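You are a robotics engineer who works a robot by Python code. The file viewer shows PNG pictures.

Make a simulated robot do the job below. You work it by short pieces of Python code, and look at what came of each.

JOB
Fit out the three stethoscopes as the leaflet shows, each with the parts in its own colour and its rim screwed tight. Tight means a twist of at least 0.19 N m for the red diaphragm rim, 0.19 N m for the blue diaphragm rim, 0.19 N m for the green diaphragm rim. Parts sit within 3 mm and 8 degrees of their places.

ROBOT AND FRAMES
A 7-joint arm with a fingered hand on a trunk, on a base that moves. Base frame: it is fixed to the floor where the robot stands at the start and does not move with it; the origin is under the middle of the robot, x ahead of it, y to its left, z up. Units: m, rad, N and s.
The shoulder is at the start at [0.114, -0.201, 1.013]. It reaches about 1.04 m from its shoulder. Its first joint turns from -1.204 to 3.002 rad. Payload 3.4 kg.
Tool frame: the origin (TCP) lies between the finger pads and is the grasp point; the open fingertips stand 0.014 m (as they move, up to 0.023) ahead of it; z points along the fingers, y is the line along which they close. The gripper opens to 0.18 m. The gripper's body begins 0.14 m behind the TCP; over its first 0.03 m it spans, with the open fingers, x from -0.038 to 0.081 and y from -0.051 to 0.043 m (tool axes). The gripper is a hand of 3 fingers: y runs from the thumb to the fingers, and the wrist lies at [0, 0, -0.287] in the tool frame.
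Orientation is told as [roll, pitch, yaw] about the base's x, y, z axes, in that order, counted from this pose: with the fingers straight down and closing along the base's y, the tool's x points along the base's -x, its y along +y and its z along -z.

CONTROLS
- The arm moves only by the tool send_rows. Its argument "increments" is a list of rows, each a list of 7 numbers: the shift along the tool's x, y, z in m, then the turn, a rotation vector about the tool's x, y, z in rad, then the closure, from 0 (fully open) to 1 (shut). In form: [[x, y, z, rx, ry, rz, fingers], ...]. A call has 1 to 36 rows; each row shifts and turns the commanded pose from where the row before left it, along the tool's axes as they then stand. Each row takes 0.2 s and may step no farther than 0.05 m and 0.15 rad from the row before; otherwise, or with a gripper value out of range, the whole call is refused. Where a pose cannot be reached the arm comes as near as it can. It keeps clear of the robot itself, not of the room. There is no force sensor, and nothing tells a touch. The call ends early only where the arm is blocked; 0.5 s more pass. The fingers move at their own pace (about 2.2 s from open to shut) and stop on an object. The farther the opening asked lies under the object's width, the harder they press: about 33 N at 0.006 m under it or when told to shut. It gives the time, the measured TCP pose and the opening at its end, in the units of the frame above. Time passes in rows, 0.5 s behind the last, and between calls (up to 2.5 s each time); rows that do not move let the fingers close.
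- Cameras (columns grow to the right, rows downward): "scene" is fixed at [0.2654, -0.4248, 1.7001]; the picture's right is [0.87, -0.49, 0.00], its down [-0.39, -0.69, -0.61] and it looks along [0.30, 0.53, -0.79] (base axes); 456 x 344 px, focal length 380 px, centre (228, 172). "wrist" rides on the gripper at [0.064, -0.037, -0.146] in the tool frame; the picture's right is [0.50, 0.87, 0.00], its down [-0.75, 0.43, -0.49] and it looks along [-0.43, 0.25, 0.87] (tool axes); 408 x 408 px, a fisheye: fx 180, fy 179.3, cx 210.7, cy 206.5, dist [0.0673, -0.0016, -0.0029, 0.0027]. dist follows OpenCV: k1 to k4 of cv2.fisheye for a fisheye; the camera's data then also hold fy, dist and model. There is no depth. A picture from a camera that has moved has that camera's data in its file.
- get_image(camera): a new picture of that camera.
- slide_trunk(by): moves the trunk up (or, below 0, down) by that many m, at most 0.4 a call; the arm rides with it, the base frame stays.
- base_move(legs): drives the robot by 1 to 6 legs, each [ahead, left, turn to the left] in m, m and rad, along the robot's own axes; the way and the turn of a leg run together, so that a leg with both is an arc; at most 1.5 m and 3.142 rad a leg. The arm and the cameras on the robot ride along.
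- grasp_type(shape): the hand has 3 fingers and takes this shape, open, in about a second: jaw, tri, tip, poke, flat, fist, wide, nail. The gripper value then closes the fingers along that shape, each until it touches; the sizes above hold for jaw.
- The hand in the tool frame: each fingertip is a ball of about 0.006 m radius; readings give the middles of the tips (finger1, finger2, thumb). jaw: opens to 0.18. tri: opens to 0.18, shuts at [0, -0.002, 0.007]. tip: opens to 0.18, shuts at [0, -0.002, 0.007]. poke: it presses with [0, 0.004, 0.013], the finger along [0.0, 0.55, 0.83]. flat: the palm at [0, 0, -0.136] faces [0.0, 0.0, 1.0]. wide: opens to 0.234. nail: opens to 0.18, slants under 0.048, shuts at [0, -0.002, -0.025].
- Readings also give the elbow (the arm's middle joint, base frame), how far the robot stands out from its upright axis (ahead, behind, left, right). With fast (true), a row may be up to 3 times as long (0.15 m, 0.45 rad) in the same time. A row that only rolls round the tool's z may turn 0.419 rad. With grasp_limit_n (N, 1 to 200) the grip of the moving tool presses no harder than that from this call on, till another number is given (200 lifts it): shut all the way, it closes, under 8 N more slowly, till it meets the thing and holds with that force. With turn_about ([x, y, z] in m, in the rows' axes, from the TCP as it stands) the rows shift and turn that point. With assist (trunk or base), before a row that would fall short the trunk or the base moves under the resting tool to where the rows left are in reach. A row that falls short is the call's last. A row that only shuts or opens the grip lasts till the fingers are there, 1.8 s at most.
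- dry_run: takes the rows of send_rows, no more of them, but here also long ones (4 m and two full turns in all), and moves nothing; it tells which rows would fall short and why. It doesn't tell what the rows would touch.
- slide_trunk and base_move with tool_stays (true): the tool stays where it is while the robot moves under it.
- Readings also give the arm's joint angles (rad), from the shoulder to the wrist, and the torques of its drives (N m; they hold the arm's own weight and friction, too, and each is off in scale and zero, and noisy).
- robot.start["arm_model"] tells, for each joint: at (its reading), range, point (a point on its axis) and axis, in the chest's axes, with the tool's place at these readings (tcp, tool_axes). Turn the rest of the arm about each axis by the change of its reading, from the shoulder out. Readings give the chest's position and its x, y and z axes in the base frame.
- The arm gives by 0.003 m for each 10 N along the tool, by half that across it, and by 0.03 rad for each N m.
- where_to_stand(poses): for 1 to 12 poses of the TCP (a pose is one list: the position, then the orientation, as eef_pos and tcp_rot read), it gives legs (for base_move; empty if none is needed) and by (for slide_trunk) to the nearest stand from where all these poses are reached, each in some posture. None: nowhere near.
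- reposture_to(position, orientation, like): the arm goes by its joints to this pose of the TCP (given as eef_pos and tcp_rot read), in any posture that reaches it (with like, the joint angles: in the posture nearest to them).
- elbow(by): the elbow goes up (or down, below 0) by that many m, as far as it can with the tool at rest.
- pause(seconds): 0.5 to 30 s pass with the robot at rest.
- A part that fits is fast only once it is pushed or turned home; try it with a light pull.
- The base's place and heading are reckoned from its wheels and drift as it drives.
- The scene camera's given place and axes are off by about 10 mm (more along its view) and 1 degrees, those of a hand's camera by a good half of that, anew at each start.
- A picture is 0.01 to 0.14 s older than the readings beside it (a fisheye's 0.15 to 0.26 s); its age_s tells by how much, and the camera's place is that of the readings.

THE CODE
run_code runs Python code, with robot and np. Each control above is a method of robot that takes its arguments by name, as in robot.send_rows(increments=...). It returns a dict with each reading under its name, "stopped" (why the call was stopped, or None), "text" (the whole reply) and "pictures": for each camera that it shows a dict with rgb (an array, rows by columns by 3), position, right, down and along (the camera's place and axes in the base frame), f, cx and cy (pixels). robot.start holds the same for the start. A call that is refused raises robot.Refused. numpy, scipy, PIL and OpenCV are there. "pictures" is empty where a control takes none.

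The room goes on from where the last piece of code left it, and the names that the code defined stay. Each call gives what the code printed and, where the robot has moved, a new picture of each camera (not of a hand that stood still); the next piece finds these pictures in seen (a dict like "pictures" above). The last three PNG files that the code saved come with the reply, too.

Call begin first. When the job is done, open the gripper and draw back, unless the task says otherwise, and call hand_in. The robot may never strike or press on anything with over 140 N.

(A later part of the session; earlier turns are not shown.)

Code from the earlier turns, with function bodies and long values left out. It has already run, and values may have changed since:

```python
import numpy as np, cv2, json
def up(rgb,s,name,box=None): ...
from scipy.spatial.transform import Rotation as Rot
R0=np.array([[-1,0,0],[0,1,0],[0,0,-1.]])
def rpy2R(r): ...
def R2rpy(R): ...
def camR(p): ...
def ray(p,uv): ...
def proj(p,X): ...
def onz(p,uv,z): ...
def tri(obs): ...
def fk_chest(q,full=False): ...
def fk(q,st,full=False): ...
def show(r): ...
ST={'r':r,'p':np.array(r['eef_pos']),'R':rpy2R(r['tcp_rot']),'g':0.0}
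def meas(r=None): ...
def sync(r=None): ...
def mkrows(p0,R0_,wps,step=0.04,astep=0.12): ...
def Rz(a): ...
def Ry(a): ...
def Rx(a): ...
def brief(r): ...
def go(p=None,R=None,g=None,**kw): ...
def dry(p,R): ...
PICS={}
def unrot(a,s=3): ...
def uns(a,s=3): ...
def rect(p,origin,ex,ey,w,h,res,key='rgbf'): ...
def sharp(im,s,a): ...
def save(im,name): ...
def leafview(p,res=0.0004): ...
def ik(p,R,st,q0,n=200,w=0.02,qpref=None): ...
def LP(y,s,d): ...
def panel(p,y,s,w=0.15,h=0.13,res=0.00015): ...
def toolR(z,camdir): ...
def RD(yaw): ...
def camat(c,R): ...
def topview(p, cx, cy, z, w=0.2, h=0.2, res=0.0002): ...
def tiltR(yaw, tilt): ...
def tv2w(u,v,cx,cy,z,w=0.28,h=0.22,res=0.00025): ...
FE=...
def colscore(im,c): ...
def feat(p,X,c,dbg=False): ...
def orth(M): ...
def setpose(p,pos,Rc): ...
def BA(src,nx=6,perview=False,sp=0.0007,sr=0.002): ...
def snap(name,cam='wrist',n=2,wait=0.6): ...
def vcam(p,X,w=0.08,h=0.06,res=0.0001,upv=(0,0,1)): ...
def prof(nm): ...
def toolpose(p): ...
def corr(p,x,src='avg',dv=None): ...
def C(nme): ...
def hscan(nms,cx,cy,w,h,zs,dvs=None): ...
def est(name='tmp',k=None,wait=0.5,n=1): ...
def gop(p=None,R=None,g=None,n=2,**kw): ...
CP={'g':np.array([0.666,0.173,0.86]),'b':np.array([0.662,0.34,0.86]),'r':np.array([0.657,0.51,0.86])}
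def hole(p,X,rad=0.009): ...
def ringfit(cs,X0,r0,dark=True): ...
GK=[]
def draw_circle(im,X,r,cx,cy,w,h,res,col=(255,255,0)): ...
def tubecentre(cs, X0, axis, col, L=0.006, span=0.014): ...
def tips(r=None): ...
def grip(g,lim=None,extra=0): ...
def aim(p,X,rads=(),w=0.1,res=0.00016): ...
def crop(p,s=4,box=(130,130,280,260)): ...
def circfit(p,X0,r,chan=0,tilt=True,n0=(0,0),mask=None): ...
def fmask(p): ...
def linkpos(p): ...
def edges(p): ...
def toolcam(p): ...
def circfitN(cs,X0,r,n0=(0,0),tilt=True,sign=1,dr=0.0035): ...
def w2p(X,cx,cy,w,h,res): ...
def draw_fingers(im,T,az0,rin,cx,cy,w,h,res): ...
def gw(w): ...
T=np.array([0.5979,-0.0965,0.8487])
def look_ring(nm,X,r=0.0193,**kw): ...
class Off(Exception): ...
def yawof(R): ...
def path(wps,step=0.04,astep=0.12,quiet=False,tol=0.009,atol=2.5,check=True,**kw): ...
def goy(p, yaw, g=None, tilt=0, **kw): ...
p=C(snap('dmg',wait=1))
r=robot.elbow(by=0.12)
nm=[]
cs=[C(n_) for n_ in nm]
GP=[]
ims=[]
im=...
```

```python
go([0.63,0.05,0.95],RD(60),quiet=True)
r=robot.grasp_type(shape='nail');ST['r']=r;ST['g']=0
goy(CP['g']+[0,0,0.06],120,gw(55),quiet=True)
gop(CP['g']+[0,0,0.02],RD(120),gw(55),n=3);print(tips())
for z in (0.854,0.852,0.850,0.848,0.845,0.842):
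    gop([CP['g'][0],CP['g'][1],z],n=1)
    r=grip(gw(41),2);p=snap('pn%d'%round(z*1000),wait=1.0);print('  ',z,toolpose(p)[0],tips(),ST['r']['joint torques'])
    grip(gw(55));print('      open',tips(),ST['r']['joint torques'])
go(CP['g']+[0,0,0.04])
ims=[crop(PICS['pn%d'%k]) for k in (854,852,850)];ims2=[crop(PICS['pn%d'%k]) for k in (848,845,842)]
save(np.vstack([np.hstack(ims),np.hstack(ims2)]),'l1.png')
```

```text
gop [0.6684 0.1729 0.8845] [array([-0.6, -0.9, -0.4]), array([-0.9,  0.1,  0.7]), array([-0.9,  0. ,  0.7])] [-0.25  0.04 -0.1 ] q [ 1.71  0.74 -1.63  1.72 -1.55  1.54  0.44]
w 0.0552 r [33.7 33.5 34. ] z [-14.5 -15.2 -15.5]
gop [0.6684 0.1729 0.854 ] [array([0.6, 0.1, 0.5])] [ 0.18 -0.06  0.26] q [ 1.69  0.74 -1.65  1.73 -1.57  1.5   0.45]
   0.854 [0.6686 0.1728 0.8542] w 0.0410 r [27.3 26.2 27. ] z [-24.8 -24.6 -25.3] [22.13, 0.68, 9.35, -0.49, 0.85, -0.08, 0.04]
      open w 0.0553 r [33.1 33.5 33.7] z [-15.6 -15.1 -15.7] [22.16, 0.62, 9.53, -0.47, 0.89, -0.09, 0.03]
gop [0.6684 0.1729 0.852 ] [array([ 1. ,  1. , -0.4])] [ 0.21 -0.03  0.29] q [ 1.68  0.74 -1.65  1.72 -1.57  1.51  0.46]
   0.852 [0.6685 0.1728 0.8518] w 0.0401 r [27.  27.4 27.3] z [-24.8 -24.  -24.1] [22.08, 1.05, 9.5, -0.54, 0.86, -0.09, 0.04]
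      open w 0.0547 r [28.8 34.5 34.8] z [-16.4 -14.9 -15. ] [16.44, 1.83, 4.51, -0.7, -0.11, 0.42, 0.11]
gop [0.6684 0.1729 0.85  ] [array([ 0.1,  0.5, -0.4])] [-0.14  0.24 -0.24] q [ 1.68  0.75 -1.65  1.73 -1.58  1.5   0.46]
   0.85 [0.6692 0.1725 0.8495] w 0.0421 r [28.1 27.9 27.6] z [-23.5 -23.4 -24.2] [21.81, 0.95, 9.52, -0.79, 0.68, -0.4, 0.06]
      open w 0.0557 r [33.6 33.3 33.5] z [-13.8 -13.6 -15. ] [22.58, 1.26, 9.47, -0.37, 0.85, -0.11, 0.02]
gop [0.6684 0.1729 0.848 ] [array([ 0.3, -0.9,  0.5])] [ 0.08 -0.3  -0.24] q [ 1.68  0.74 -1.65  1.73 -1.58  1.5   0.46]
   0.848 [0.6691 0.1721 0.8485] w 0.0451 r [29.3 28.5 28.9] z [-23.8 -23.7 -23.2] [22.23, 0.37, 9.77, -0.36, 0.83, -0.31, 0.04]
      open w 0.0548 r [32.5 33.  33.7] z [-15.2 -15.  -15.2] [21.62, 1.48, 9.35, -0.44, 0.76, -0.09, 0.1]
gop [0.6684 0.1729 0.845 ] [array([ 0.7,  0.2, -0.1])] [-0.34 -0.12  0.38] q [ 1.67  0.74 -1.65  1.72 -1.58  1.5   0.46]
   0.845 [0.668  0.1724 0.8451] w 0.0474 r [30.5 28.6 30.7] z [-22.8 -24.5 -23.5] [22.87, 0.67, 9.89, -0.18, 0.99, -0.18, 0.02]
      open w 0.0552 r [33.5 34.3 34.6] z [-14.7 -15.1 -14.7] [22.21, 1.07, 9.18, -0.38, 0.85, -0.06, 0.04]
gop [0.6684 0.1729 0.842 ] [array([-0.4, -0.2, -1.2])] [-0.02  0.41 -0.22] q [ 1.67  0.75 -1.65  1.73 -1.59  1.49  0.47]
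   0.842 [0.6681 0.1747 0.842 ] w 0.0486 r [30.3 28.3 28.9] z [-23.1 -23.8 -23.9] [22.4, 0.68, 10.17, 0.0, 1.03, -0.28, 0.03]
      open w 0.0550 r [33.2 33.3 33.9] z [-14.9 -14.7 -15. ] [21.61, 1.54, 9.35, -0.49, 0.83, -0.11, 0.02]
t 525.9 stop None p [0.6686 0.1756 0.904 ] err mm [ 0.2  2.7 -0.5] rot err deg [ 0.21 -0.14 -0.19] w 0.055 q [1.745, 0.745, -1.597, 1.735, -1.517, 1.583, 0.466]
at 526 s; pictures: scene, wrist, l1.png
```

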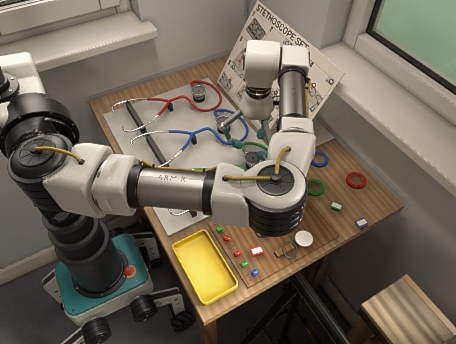

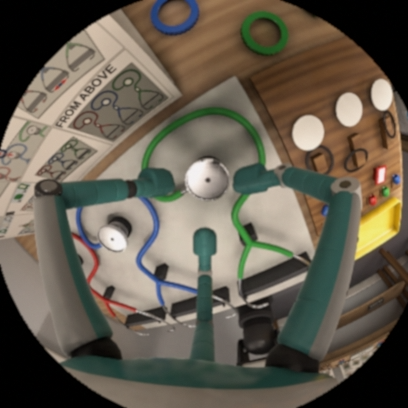

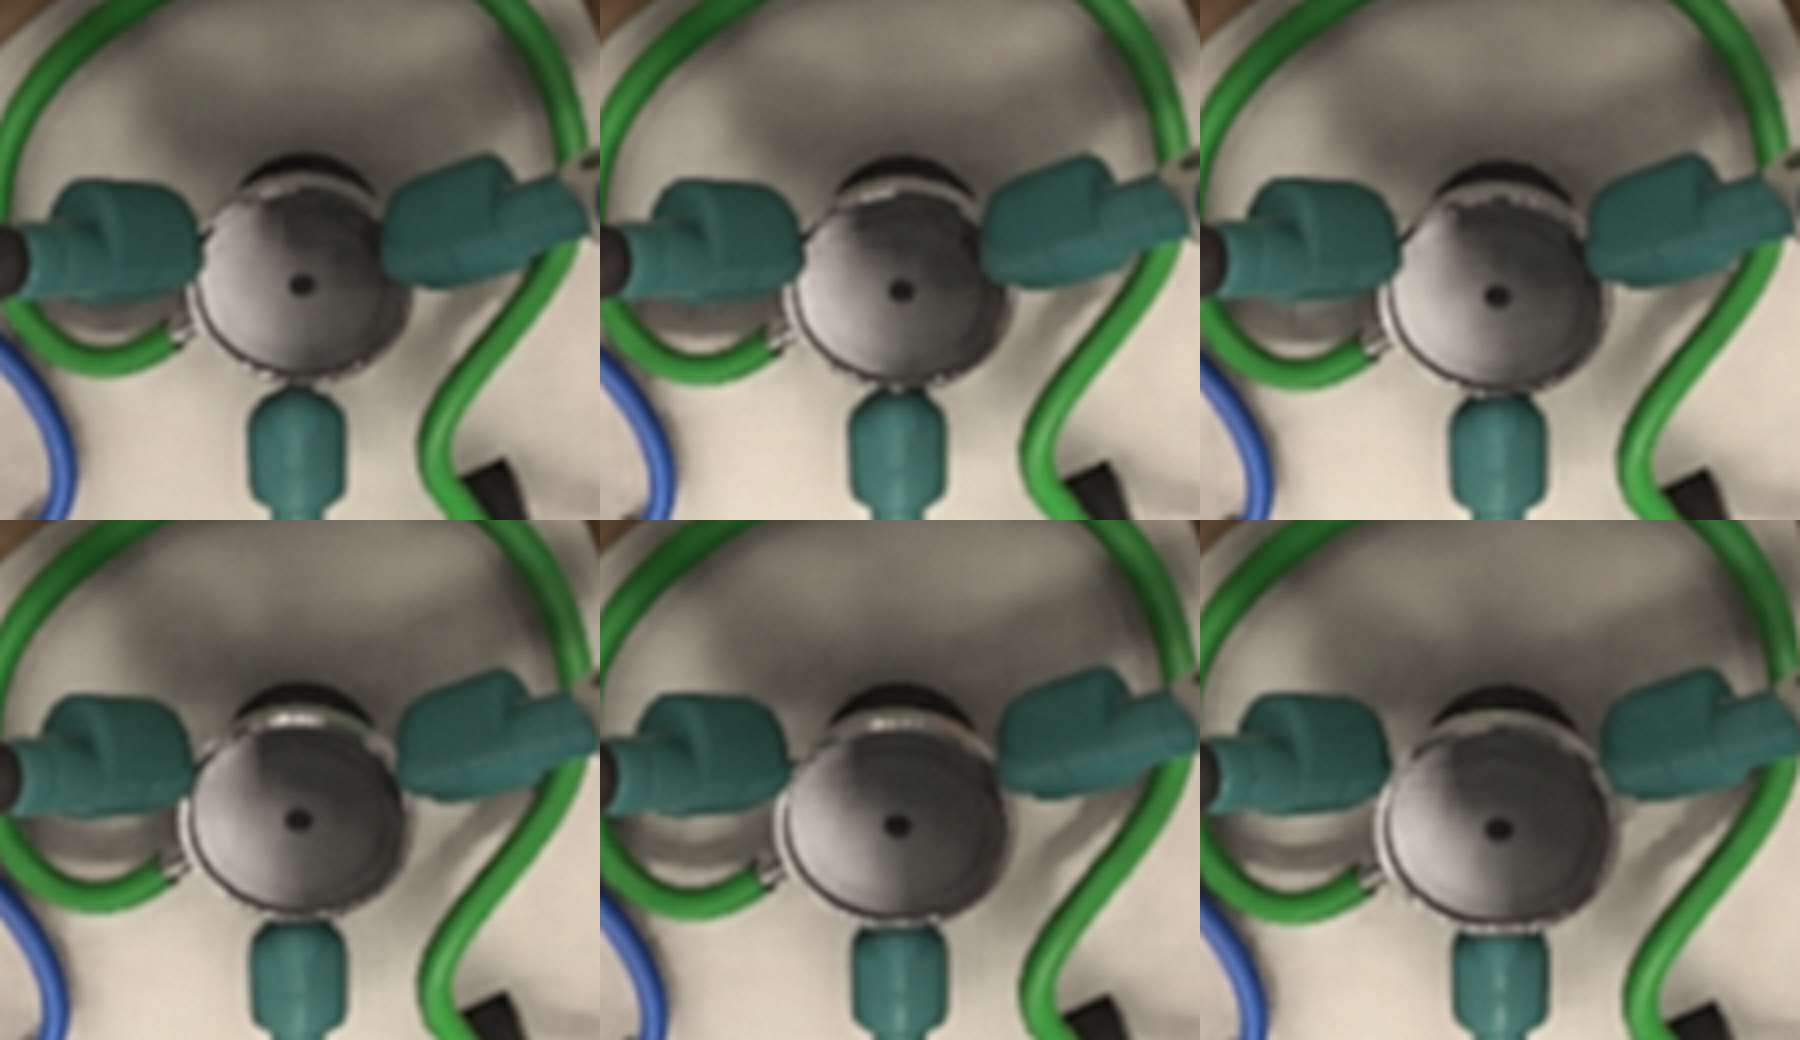

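```python
go(CP['g']+[0,0,0.06],quiet=True)
goy([0.60,-0.03,0.93],150,quiet=True)
r=robot.grasp_type(shape='poke');ST['r']=r;ST['g']=0
p=snap('poke0',wait=1);print(ST['r']['fingertips'],ST['r']['gripper_width'])
grip(1.0,5);p2=snap('poke1',wait=1);print(ST['r']['fingertips'],ST['r']['gripper_width'])
save(np.hstack([cv2.resize(q['rgbf'],None,fx=2,fy=2,interpolation=cv2.INTER_CUBIC) for q in (p,p2)]),'l1.png')
ims=[sharp(topview(C(n_),0.596,-0.032,0.839,0.07,0.07,0.00014),7,1)*1.3 for n_ in ('gq0','gq1','gq3')]
save(np.hstack(ims),'l2.png')
```

```text
[[0.0131, 0.0074, -0.0452], [-0.0138, 0.0082, -0.0459], [0.0006, 0.0003, 0.0071]] 0.0
[[0.0131, 0.0074, -0.0452], [-0.0138, 0.0082, -0.0459], [0.0006, 0.0003, 0.0071]] 0.0
at 532 s; pictures: scene, wrist, l1.png, l2.png
```

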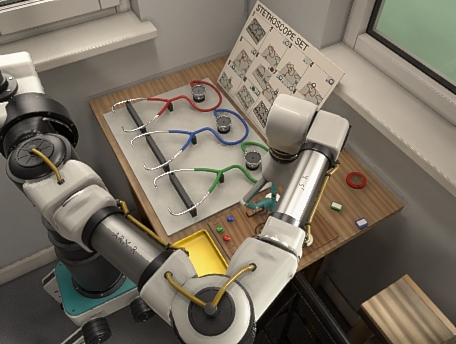

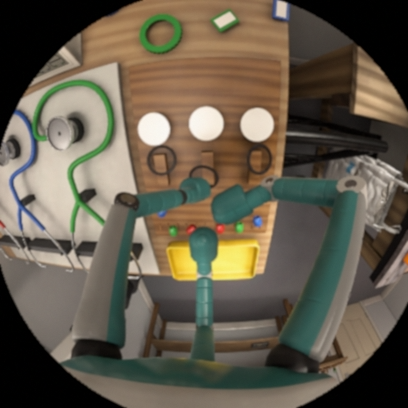

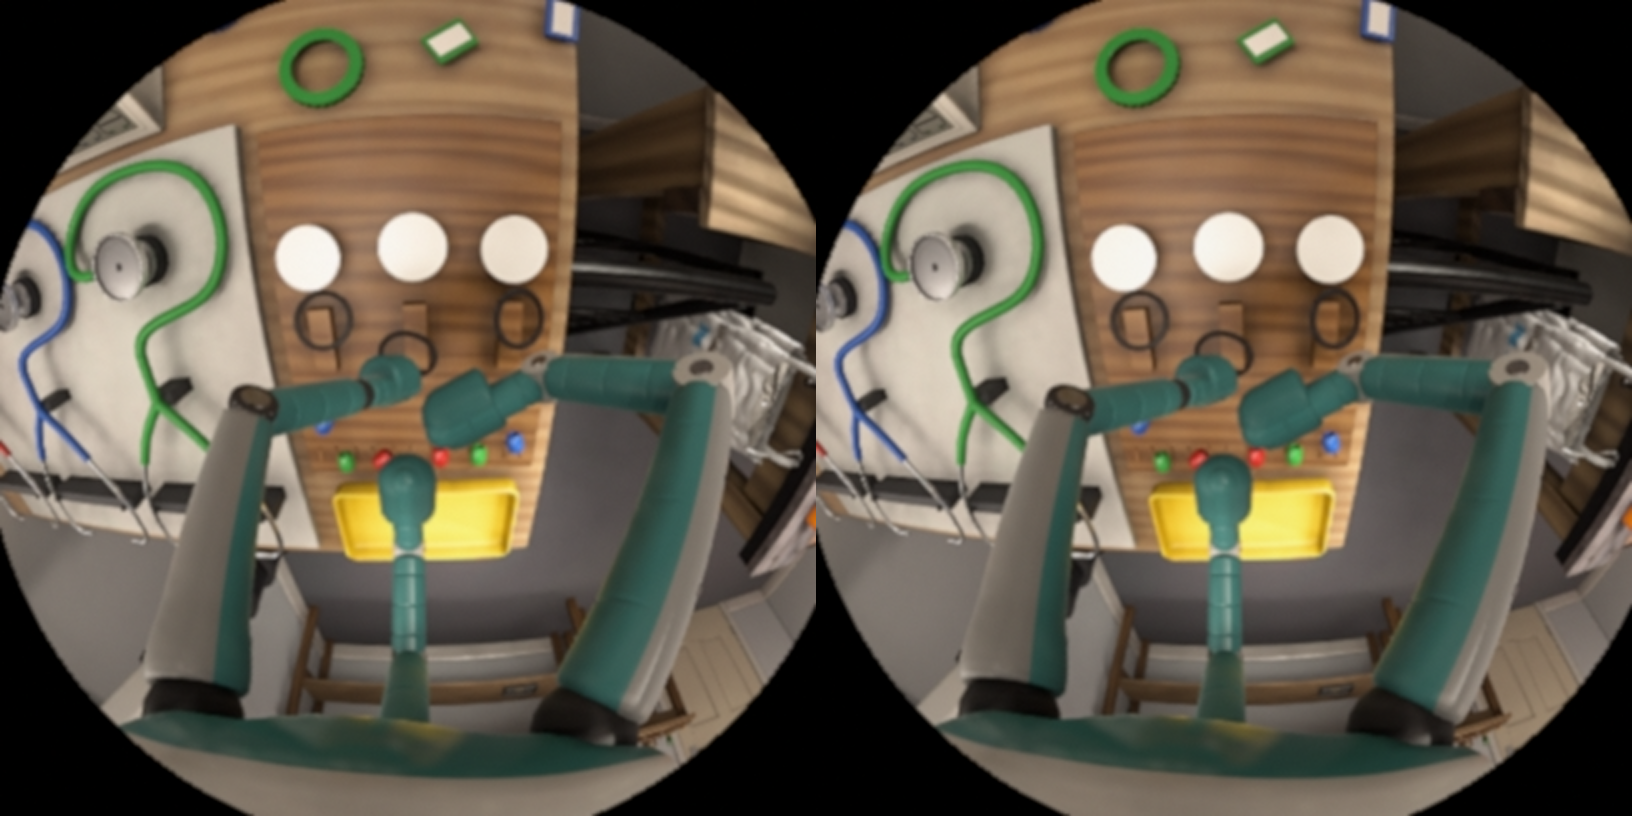

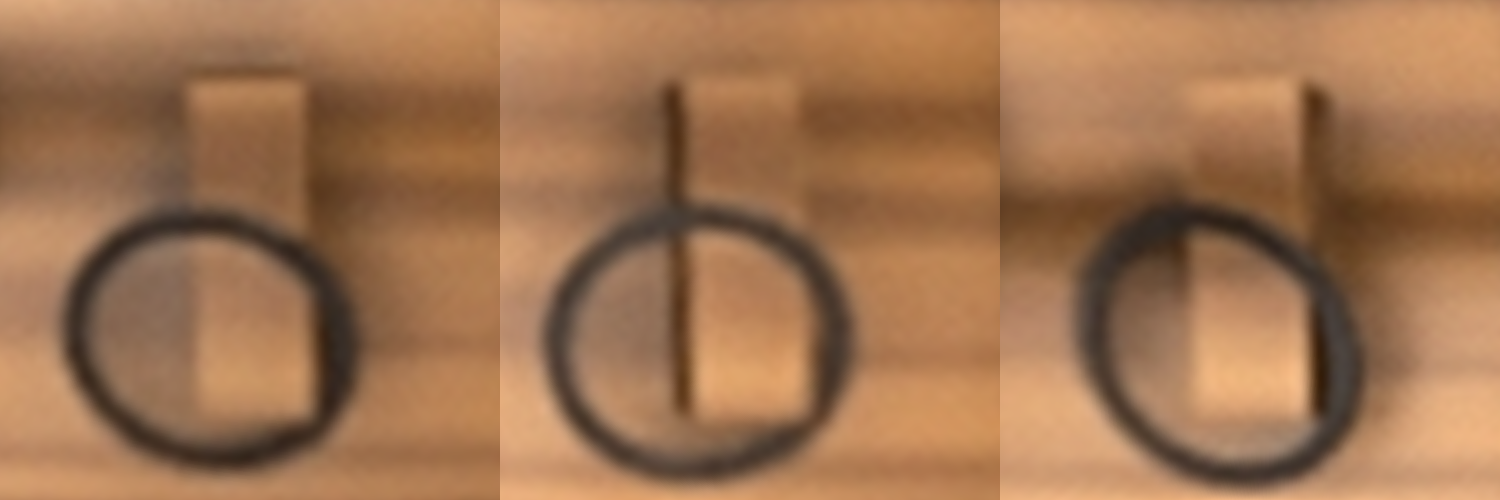

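```python
TSD=np.array([0.25,0.45,0.18,0.22,0.04,0.04,0.03])
def tq(n=3):
    ts=[]
    for i in range(n):
        r=robot.pause(seconds=0.5);ST['r']=r;ts.append(r['joint torques'])
    return np.mean(ts,0)
def force(t,t0,at=(0,0,0.01),mz=False):
    # force of the surroundings on the tool (base frame) from the change in drive torques
    st=ST['r'];pp,RR,pts,axs=fk(st['joint angles'],st,True);P=pp+RR@np.array(at)
    J=np.cross(axs,P-pts)
    if mz: J=np.c_[J,axs@RR[:,2]]
    return np.linalg.lstsq(J/TSD[:,None],-(np.array(t)-t0)/TSD,rcond=None)[0]
def ringnow(nm,X0,n0,wait=0.5):
    p=C(snap(nm,wait=wait));X_,t_,f_,pp=circfitN([p],X0,0.0193,n0);print('   ring',X_,np.round(np.degrees(t_),1),round(float(f_),2),'TCP',p['P']);return p,X_,t_
T=np.array([0.5992,-0.0345,0.862])
gop(T+[0,0,0.012],RD(155),n=3)
gop(T,n=1,step=0.005);t0=tq()
ims=[];X_,t_=GP[1]
for z in (0.859,0.857,0.856,0.855,0.854):
    go([T[0],T[1],z],quiet=True);F=force(tq(2),t0);print(z,'F',np.round(F,1))
    p,X_,t_=ringnow('pk',X_,t_,0);ims.append(crop(p,3)*1.4)
    if F[2]>2.5: break
save(np.vstack([np.hstack((ims+[ims[0]*0]*6)[:3]),np.hstack((ims+[ims[0]*0]*6)[3:6])]),'l1.png')
```

```text
gop [ 0.5992 -0.0345  0.874 ] [array([ 0.1, -0.7, -0.3]), array([-1.1, -0.5, -0.6]), array([0.6, 0.5, 0.4])] [ 0.05 -0.19 -0.14] q [ 1.74  1.3  -1.65  1.92 -1.56  1.55 -0.52]
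gop [ 0.5992 -0.0345  0.862 ] [array([-0.9,  0.8,  0.2])] [ 0.08 -0.1   0.37] q [ 1.72  1.29 -1.65  1.91 -1.58  1.54 -0.52]
0.859 F [-0.   0.1 -0.4]
   ring [ 0.592  -0.0271  0.8393] [-36.6  15.9] -0.23 TCP [ 0.5998 -0.0346  0.8587]
0.857 F [-0.   0.2 -0. ]
   ring [ 0.5903 -0.0262  0.8354] [-37.5  18.8] -0.14 TCP [ 0.5989 -0.0336  0.8568]
0.856 F [-0.4  0.5  2.5]
   ring [ 0.59   -0.027   0.8345] [-39.2  20.8] -0.13 TCP [ 0.5993 -0.0336  0.856 ]
0.855 F [-0.8 -0.1  3.3]
   ring [ 0.5902 -0.0267  0.8345] [-37.7  20.2] -0.13 TCP [ 0.5992 -0.0339  0.8561]
at 546 s; pictures: scene, wrist, l1.png
```

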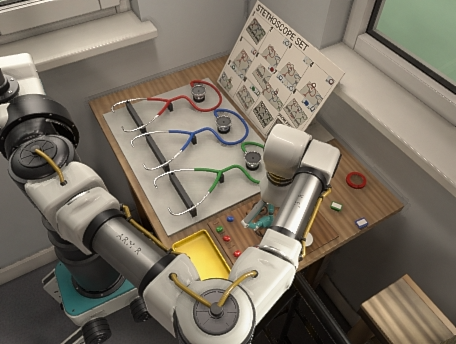

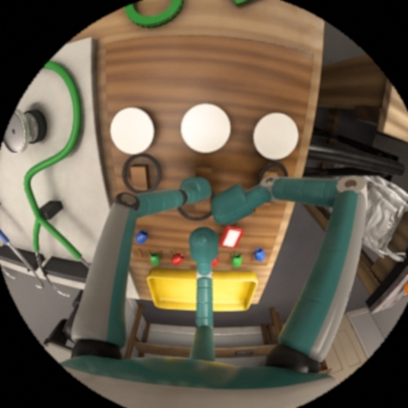

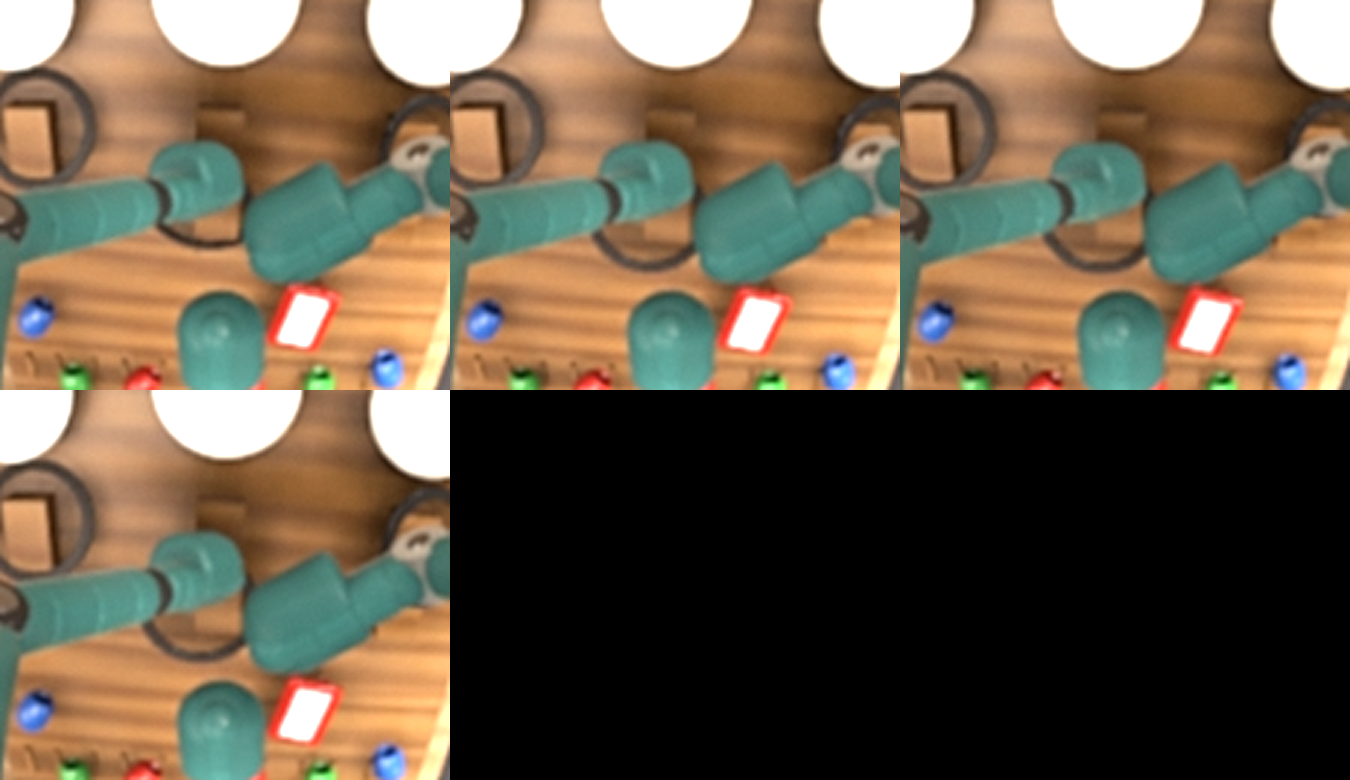

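```python
def tv(p,X,z=0.8403,w=0.08,res=0.0002,gain=1.4,circ=None):
    im=np.clip(sharp(topview(p,X[0],X[1],z,w,w,res),5,0.8)*gain,0,255).astype(np.uint8).copy()
    if circ is not None: draw_circle(im,circ[0],circ[1],X[0],X[1],w,w,res)
    return im
def grid(ims,n=4):
    ims=list(ims)+[ims[0]*0]*((-len(ims))%n);return np.vstack([np.hstack(ims[i:i+n]) for i in range(0,len(ims),n)])
goal=np.array([0.5962,-0.0292,0.8403])
ims=[tv(C('pk'),goal,circ=(goal,0.0214))]
P0=ST['p'].copy();P0[2]=0.8553
for s in (0.25,0.5,0.75):
    go(P0+s*np.array([0.0145,-0.003,0]),step=0.0015,quiet=True);F=force(tq(1),t0);p=C(snap('pk',wait=0));print(s,np.round(F,1),p['P']);ims.append(tv(p,goal,circ=(goal,0.0214)))
save(grid(ims),'l1.png')
```

```text
0.25 [-1.4  0.2  3.3] [ 0.6019 -0.0341  0.8557]
0.5 [0.2 0.5 0.8] [ 0.6064 -0.0352  0.8548]
0.75 [-0.   0.1 -0.5] [ 0.6108 -0.0365  0.8543]
at 550 s; pictures: scene, wrist, l1.png
```

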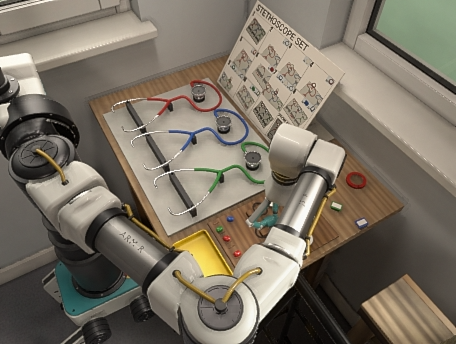

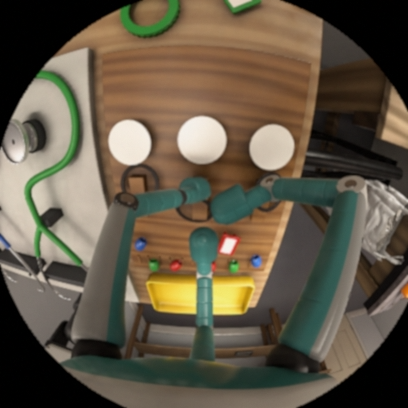

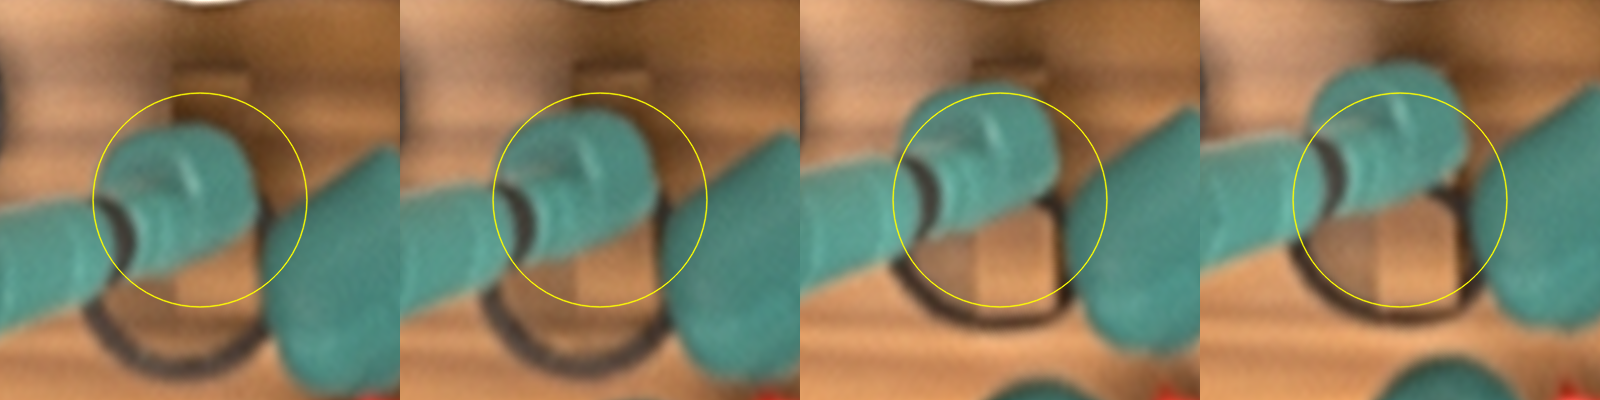

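```python
def survey_ring(X0,n0,tag='sv',yaw=None,z=0.885,show_=True):
    R=ST['R'].copy();cd=R@np.array([0.866,-0.5,0]);sd=np.cross([0,0,1],cd);cs=[]
    go([ST['p'][0],ST['p'][1],z],quiet=True,step=0.01)
    for i,(a,b) in enumerate(((-0.03,0.045),(-0.03,-0.045),(-0.10,0))):
        P=np.array(X0)+cd*a+sd*b;P[2]=z;go(P,quiet=True);cs.append(C(snap(tag+str(i),wait=0.8)))
    best=min((circfitN(cs,X0,0.0193,n) for n in (n0,(0,0))),key=lambda o:o[2]);X_,t_,f_,pp=best
    print('ring',X_,np.round(np.degrees(t_),1),round(float(f_),2),'low az',3*pp[:,2].argmin())
    return X_,t_,cs
X_,t_,cs=survey_ring(*GP[1]);GP[1]=(X_,t_)
save(grid([tv(c,goal,circ=(goal,0.0214)) for c in cs],3),'l1.png')
```

```text
ring [ 0.5826 -0.0272  0.8356] [ -6.8 -17.6] -0.51 low az 159
at 557 s; pictures: scene, wrist, l1.png
```

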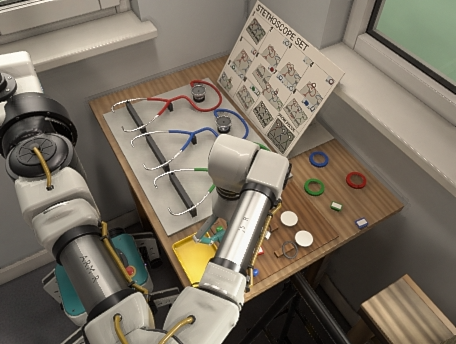

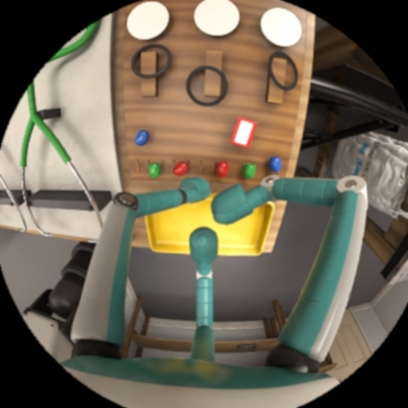

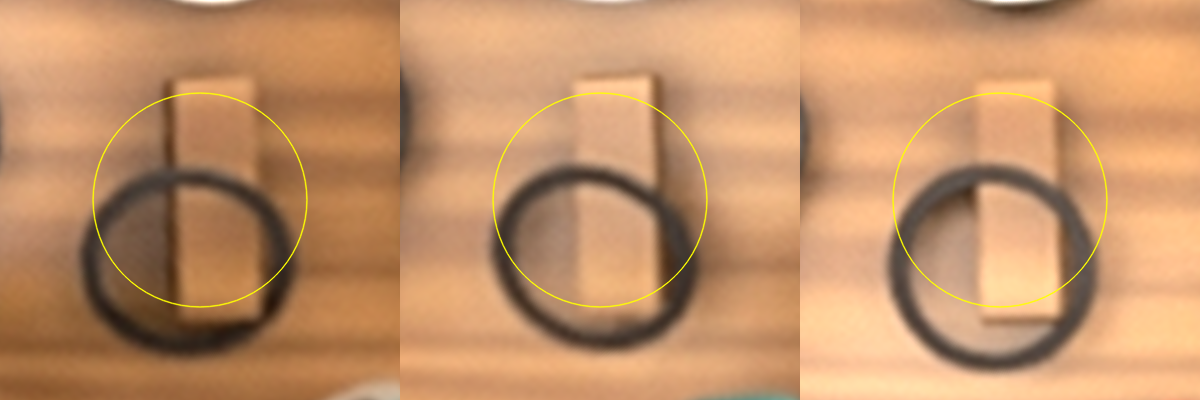

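```python
T=np.array([0.5952,-0.0348,0.861])
gop(T+[0,0,0.012],RD(160),n=3)
gop(T,n=2,step=0.005);t0=tq()
ims=[]
for z in (0.857,0.856,0.855,0.854):
    go([T[0],T[1],z],quiet=True);F=force(tq(2),t0);p=C(snap('pk',wait=0));print(z,'F',np.round(F,1),p['P'])
    ims.append(tv(p,goal,circ=(goal,0.0214)))
    if F[2]>2.0: break
save(grid(ims),'l1.png')
```

```text
gop [ 0.5952 -0.0348  0.873 ] [array([0.3, 1.3, 0.5]), array([0.4, 0.2, 0.3]), array([-1.1,  0.8, -0.2])] [-0.21  0.06 -0.11] q [ 1.68  1.3  -1.6   1.92 -1.58  1.56 -0.61]
gop [ 0.5952 -0.0348  0.861 ] [array([ 2.5, -0.3, -0.7]), array([-0.8, -1.2,  0.2])] [ 0.31  0.01 -0.09] q [ 1.66  1.31 -1.61  1.92 -1.59  1.53 -0.6 ]
0.857 F [ 0.  -0.1  0.2] [ 0.5937 -0.0349  0.8576]
0.856 F [-0.  -0.1  0.7] [ 0.5935 -0.0345  0.8567]
0.855 F [-0.1  0.2  3.5] [ 0.5946 -0.0334  0.8561]
at 571 s; pictures: scene, wrist, l1.png
```

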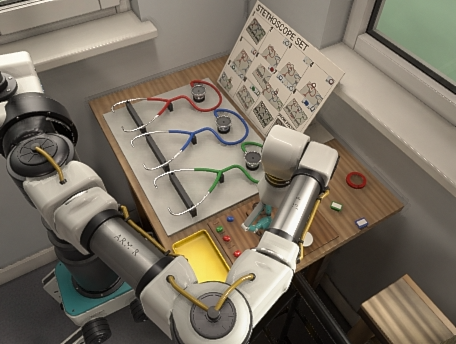

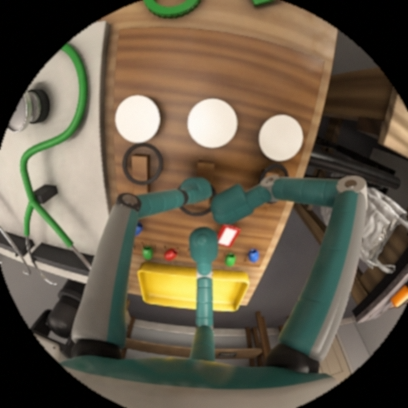

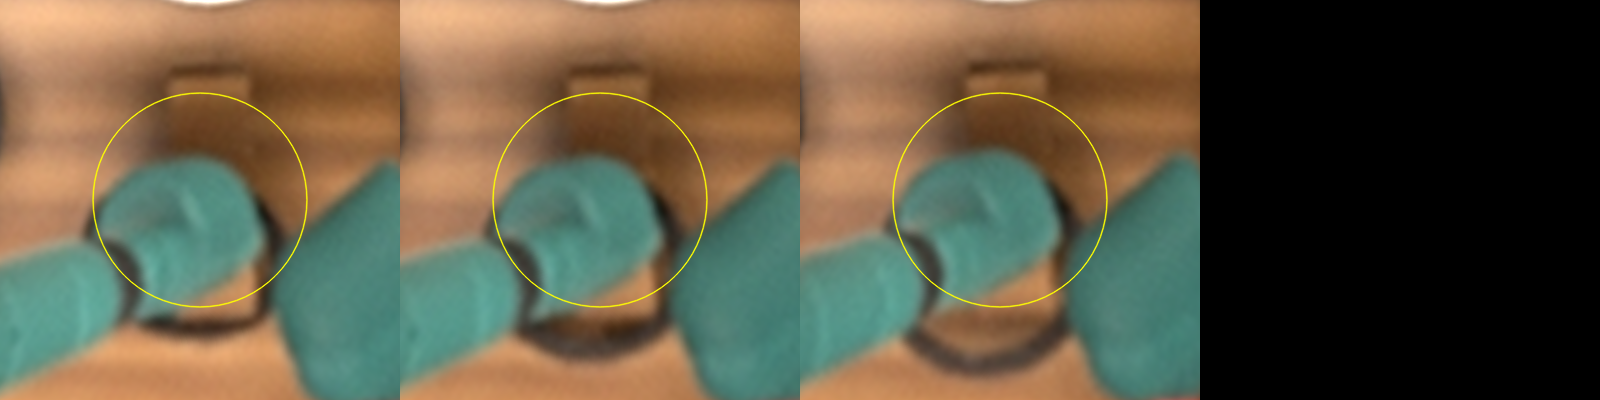

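```python
P0=ST['p'].copy();ims=[]
for s in (0.002,0.004):
    go(P0+np.array([s,-0.1*s,0]),step=0.001,quiet=True);F=force(tq(1),t0);p=C(snap('pk',wait=0));print(s,np.round(F,1),p['P']);ims.append(tv(p,goal,circ=(goal,0.0214)))
save(grid(ims),'l1.png')
```

```text
0.002 [-0.1  0.   1.2] [ 0.5952 -0.0342  0.856 ]
0.004 [-1.1 -0.2  3.1] [ 0.5976 -0.0342  0.8564]
at 573 s; pictures: scene, wrist, l1.png
```

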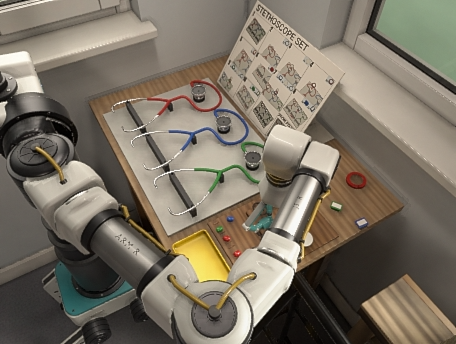

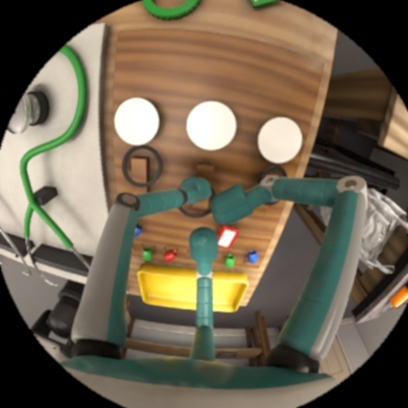

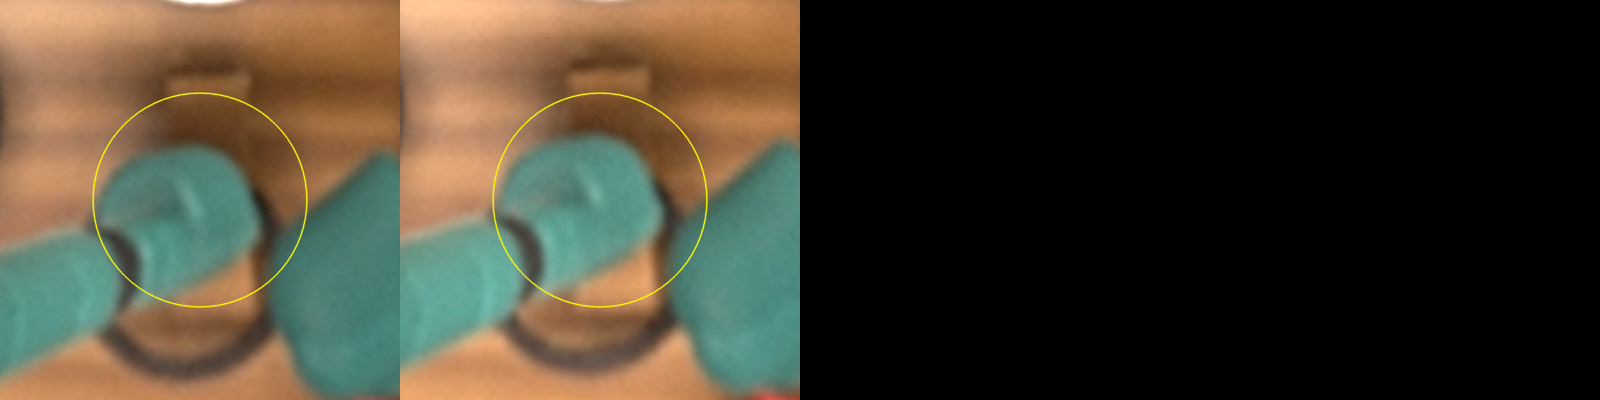

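```python
for s in (0.0055,0.007):
    go(P0+np.array([s,-0.1*s,0]),step=0.001,quiet=True);F=force(tq(2),t0);p=C(snap('pk',wait=0));print(s,np.round(F,1),p['P']);ims.append(tv(p,goal,circ=(goal,0.0214)))
save(grid(ims),'l1.png')
```

```text
0.0055 [-0.6  0.6  2. ] [ 0.5995 -0.0348  0.8563]
0.007 [-0.2  0.6  1.9] [ 0.6012 -0.0353  0.8555]
at 577 s; pictures: scene, wrist, l1.png
```

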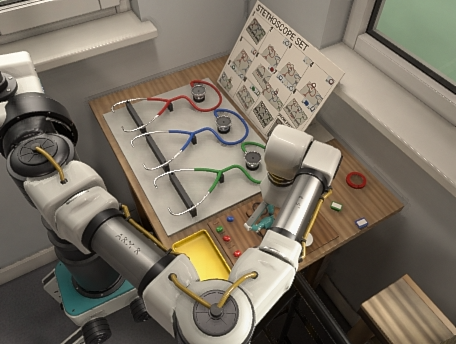

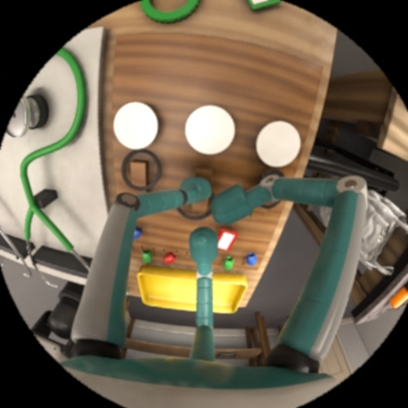

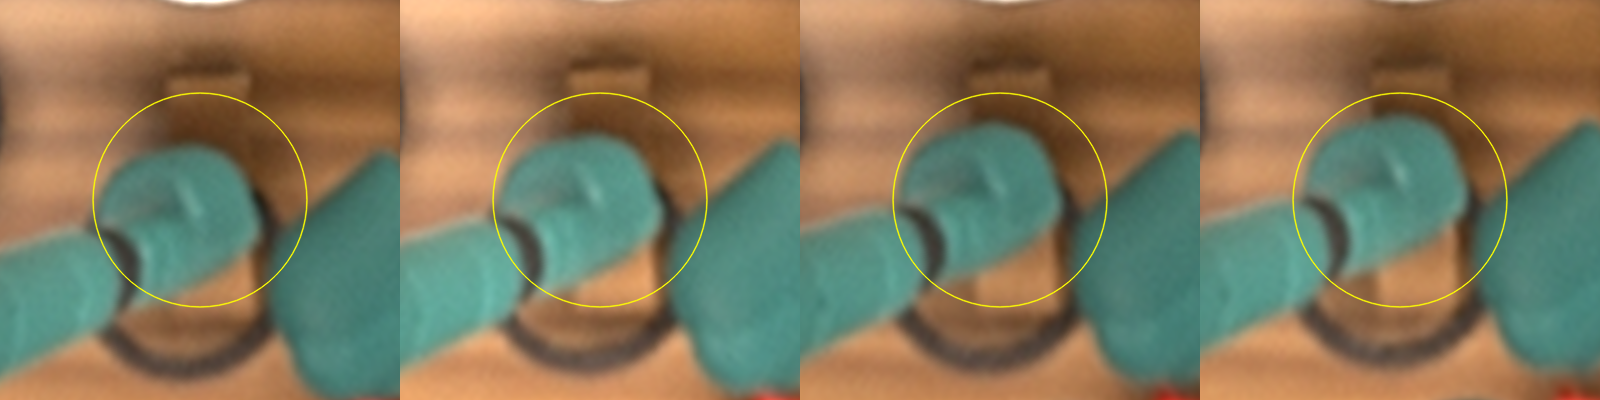

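```python
ims=ims[-1:]
go(ST['p']+np.array([0,0,-0.0004]),quiet=True)
r=go(ST['p']+np.array([0.004,-0.0004,0]),step=0.01,quiet=True);print(np.round(force(r['joint torques'],t0),1))
for i in range(2):
    F=force(tq(1),t0);p=C(snap('pk',wait=0));print(np.round(F,1),p['P']);ims.append(tv(p,goal,circ=(goal,0.0214)))
save(grid(ims),'l1.png')
```

```text
[-1.4  0.4  3. ]
[-1.7 -0.   3.1] [ 0.6046 -0.0364  0.8557]
[-1.8 -0.3  2.8] [ 0.6046 -0.0365  0.8556]
at 579 s; pictures: scene, wrist, l1.png
```

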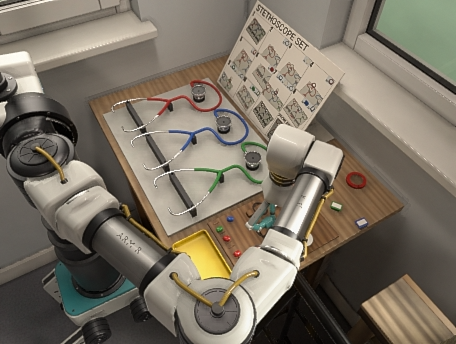

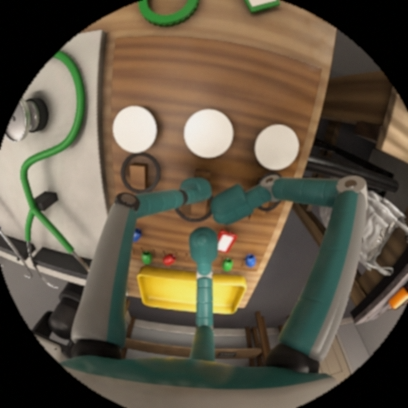

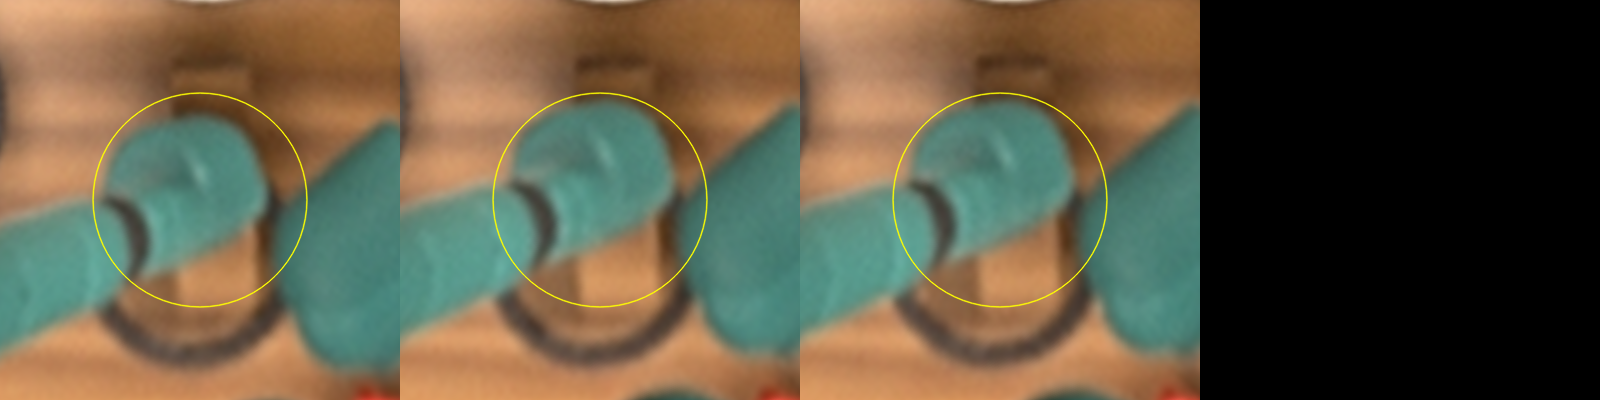

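```python
go(ST['p']+[0,0,0.003],step=0.001,quiet=True);go([ST['p'][0],ST['p'][1],0.90],step=0.02,quiet=True)
r=robot.grasp_type(shape='jaw');ST['r']=r;ST['g']=0;est(k=1)
go([0.58,0.03,0.90],RD(150),0.4,quiet=True)
X_,t_,cs=survey_ring(*GP[0],tag='sw',z=0.89);GP[0]=(X_,t_)
X2,t2,f_,pp=circfitN(cs[1:],*GP[1][:1],0.0193,GP[1][1]);print(X2,np.degrees(t2),f_);GP[1]=(X2,t2)
save(grid([tv(c,[0.6,0.015],z=0.837,w=0.13,res=0.00025) for c in cs],3),'l1.png')
```

```text
ring [0.6101 0.0327 0.8353] [ 0.8 16.6] -0.32 low az 357
[ 0.5855 -0.0261  0.8395] [-22.7019 -13.2158] -0.4959911
at 590 s; pictures: scene, wrist, l1.png
```

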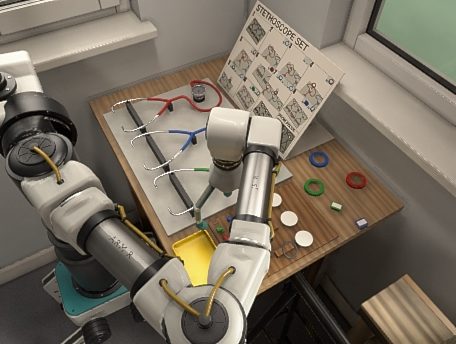

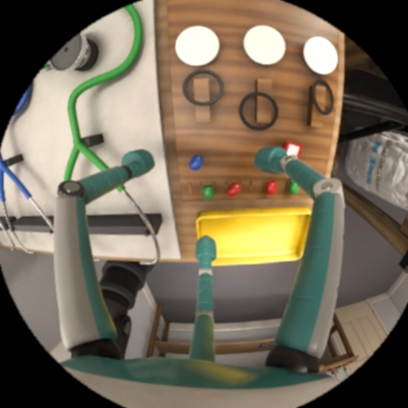

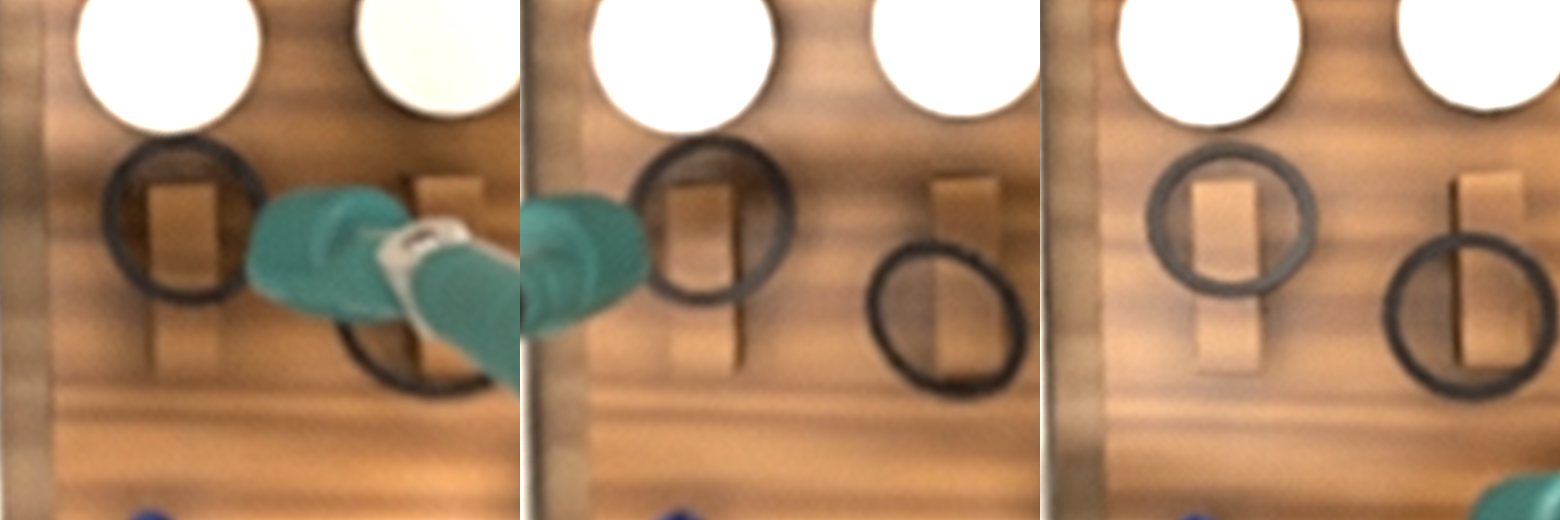

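```python
CD=np.array([0.866,-0.5,0]);SD=np.array([0.5,0.866,0])   # tool axes: toward the camera, toward picture right
def pinch_pose(Xc,lowaz,tilt,off=0.017,zc=0.009):
    R=tiltR(lowaz+150,tilt);return Xc-R@(CD*off+np.array([0,0,zc])),R
X1=np.array([0.6098,0.0328,0.835])
T,R=pinch_pose(X1,-6,16.3);print(T)
go(T-R[:,2]*0.04+[0,0,0.01],R,gw(57),quiet=True)
gop(T+[0,0,0.02],R,n=3);t0=tq()
def intool(p,X): 
    d=p['R'].T@(X-p['P']);return np.round(1000*np.array([d@CD,d@SD,d[2]]),1)
p=C(snap('a'));Xf,tf,f_,_=circfitN([p],X1,0.0193,GP[0][1]);print(Xf,np.degrees(tf),f_)
ims=[crop(p)*1.4]
for dz in (0.008,0.003,0.001,0.0):
    go(T+[0,0,dz],quiet=True,step=0.004);F=force(tq(1),t0);p=C(snap('a',wait=0));print(dz,np.round(F,1),intool(p,X1))
    if np.linalg.norm(F)>1.5: break
ims.append(crop(p)*1.4);Xf,tf,f_,_=circfitN([p],X1,0.0193,GP[0][1]);print(Xf,np.degrees(tf),f_,intool(p,Xf))
save(grid(ims,2),'l1.png')
```

```text
[0.5961 0.0342 0.8484]
gop [0.5961 0.0342 0.8684] [array([ 0.2, -2.3,  1.7]), array([ 0.1, -0.5, -0.5]), array([ 0.2, -0.7, -0.2])] [-0.15 -0.19  0.11] q [ 1.67  1.03 -1.66  1.7  -1.38  1.69 -0.28]
[0.6113 0.0327 0.8385] [8.8086 8.7766] -0.26746392
0.008 [-0.2  0.  -0.4] [18.8  0.3 17.4]
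0.003 [ 0.1 -0.   0. ] [19.1  1.1 11.2]
0.001 [ 0.1 -0.1  0. ] [18.8  2.  10.4]
0.0 [ 0.  -0.  -0.1] [17.1  1.   9.3]
[0.6131 0.0311 0.8411] [8.6787 5.435 ] -0.21114063 [18.6  2.3  2.4]
at 602 s; pictures: scene, wrist, l1.png
```

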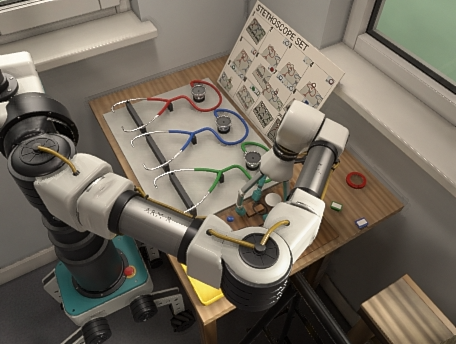

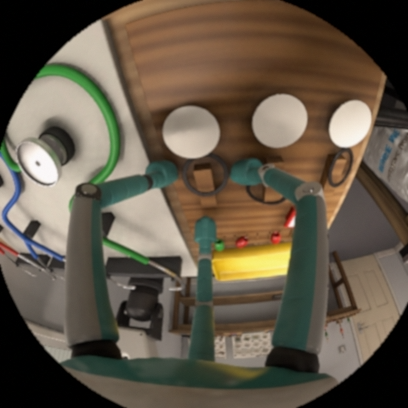

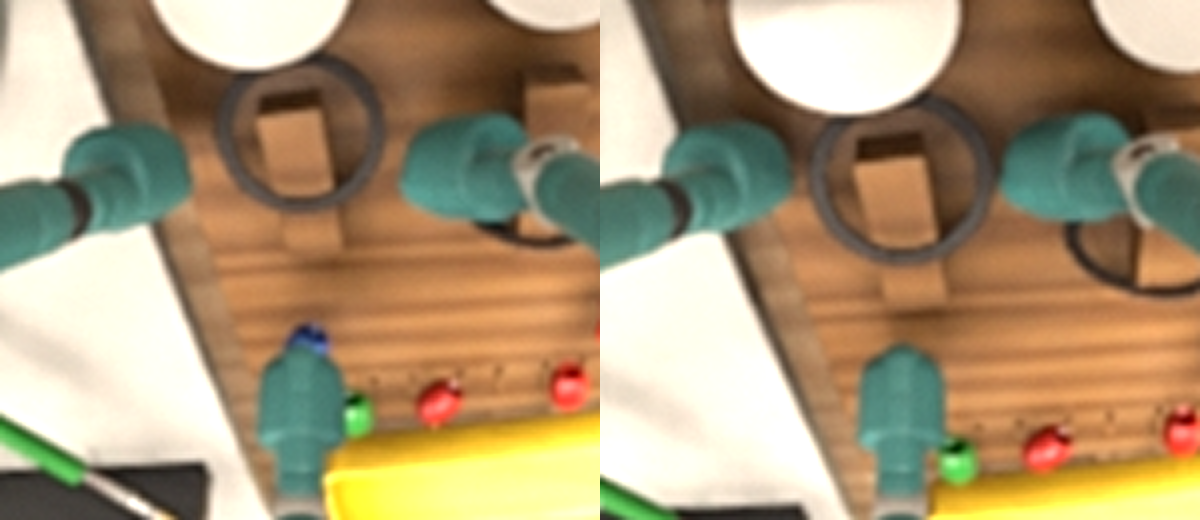

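```python
go(ST['p']+ST['R']@(SD*0.001+CD*0.0005),quiet=True)
grip(gw(44),3);p=C(snap('a',wait=1.0));print(tips());ims=[crop(p)*1.4]
go(ST['p']+[-0.0005,0,0.004],quiet=True,step=0.002);p=C(snap('b',wait=0.5));print(tips());ims.append(crop(p)*1.4)
save(grid(ims,2),'l1.png')
```

```text
w 0.0447 r [29.9 23.  29. ] z [6.8 6.1 7.1]
w 0.0428 r [28.  26.4 28.8] z [6.7 6.7 7.6]
at 606 s; pictures: scene, wrist, l1.png
```

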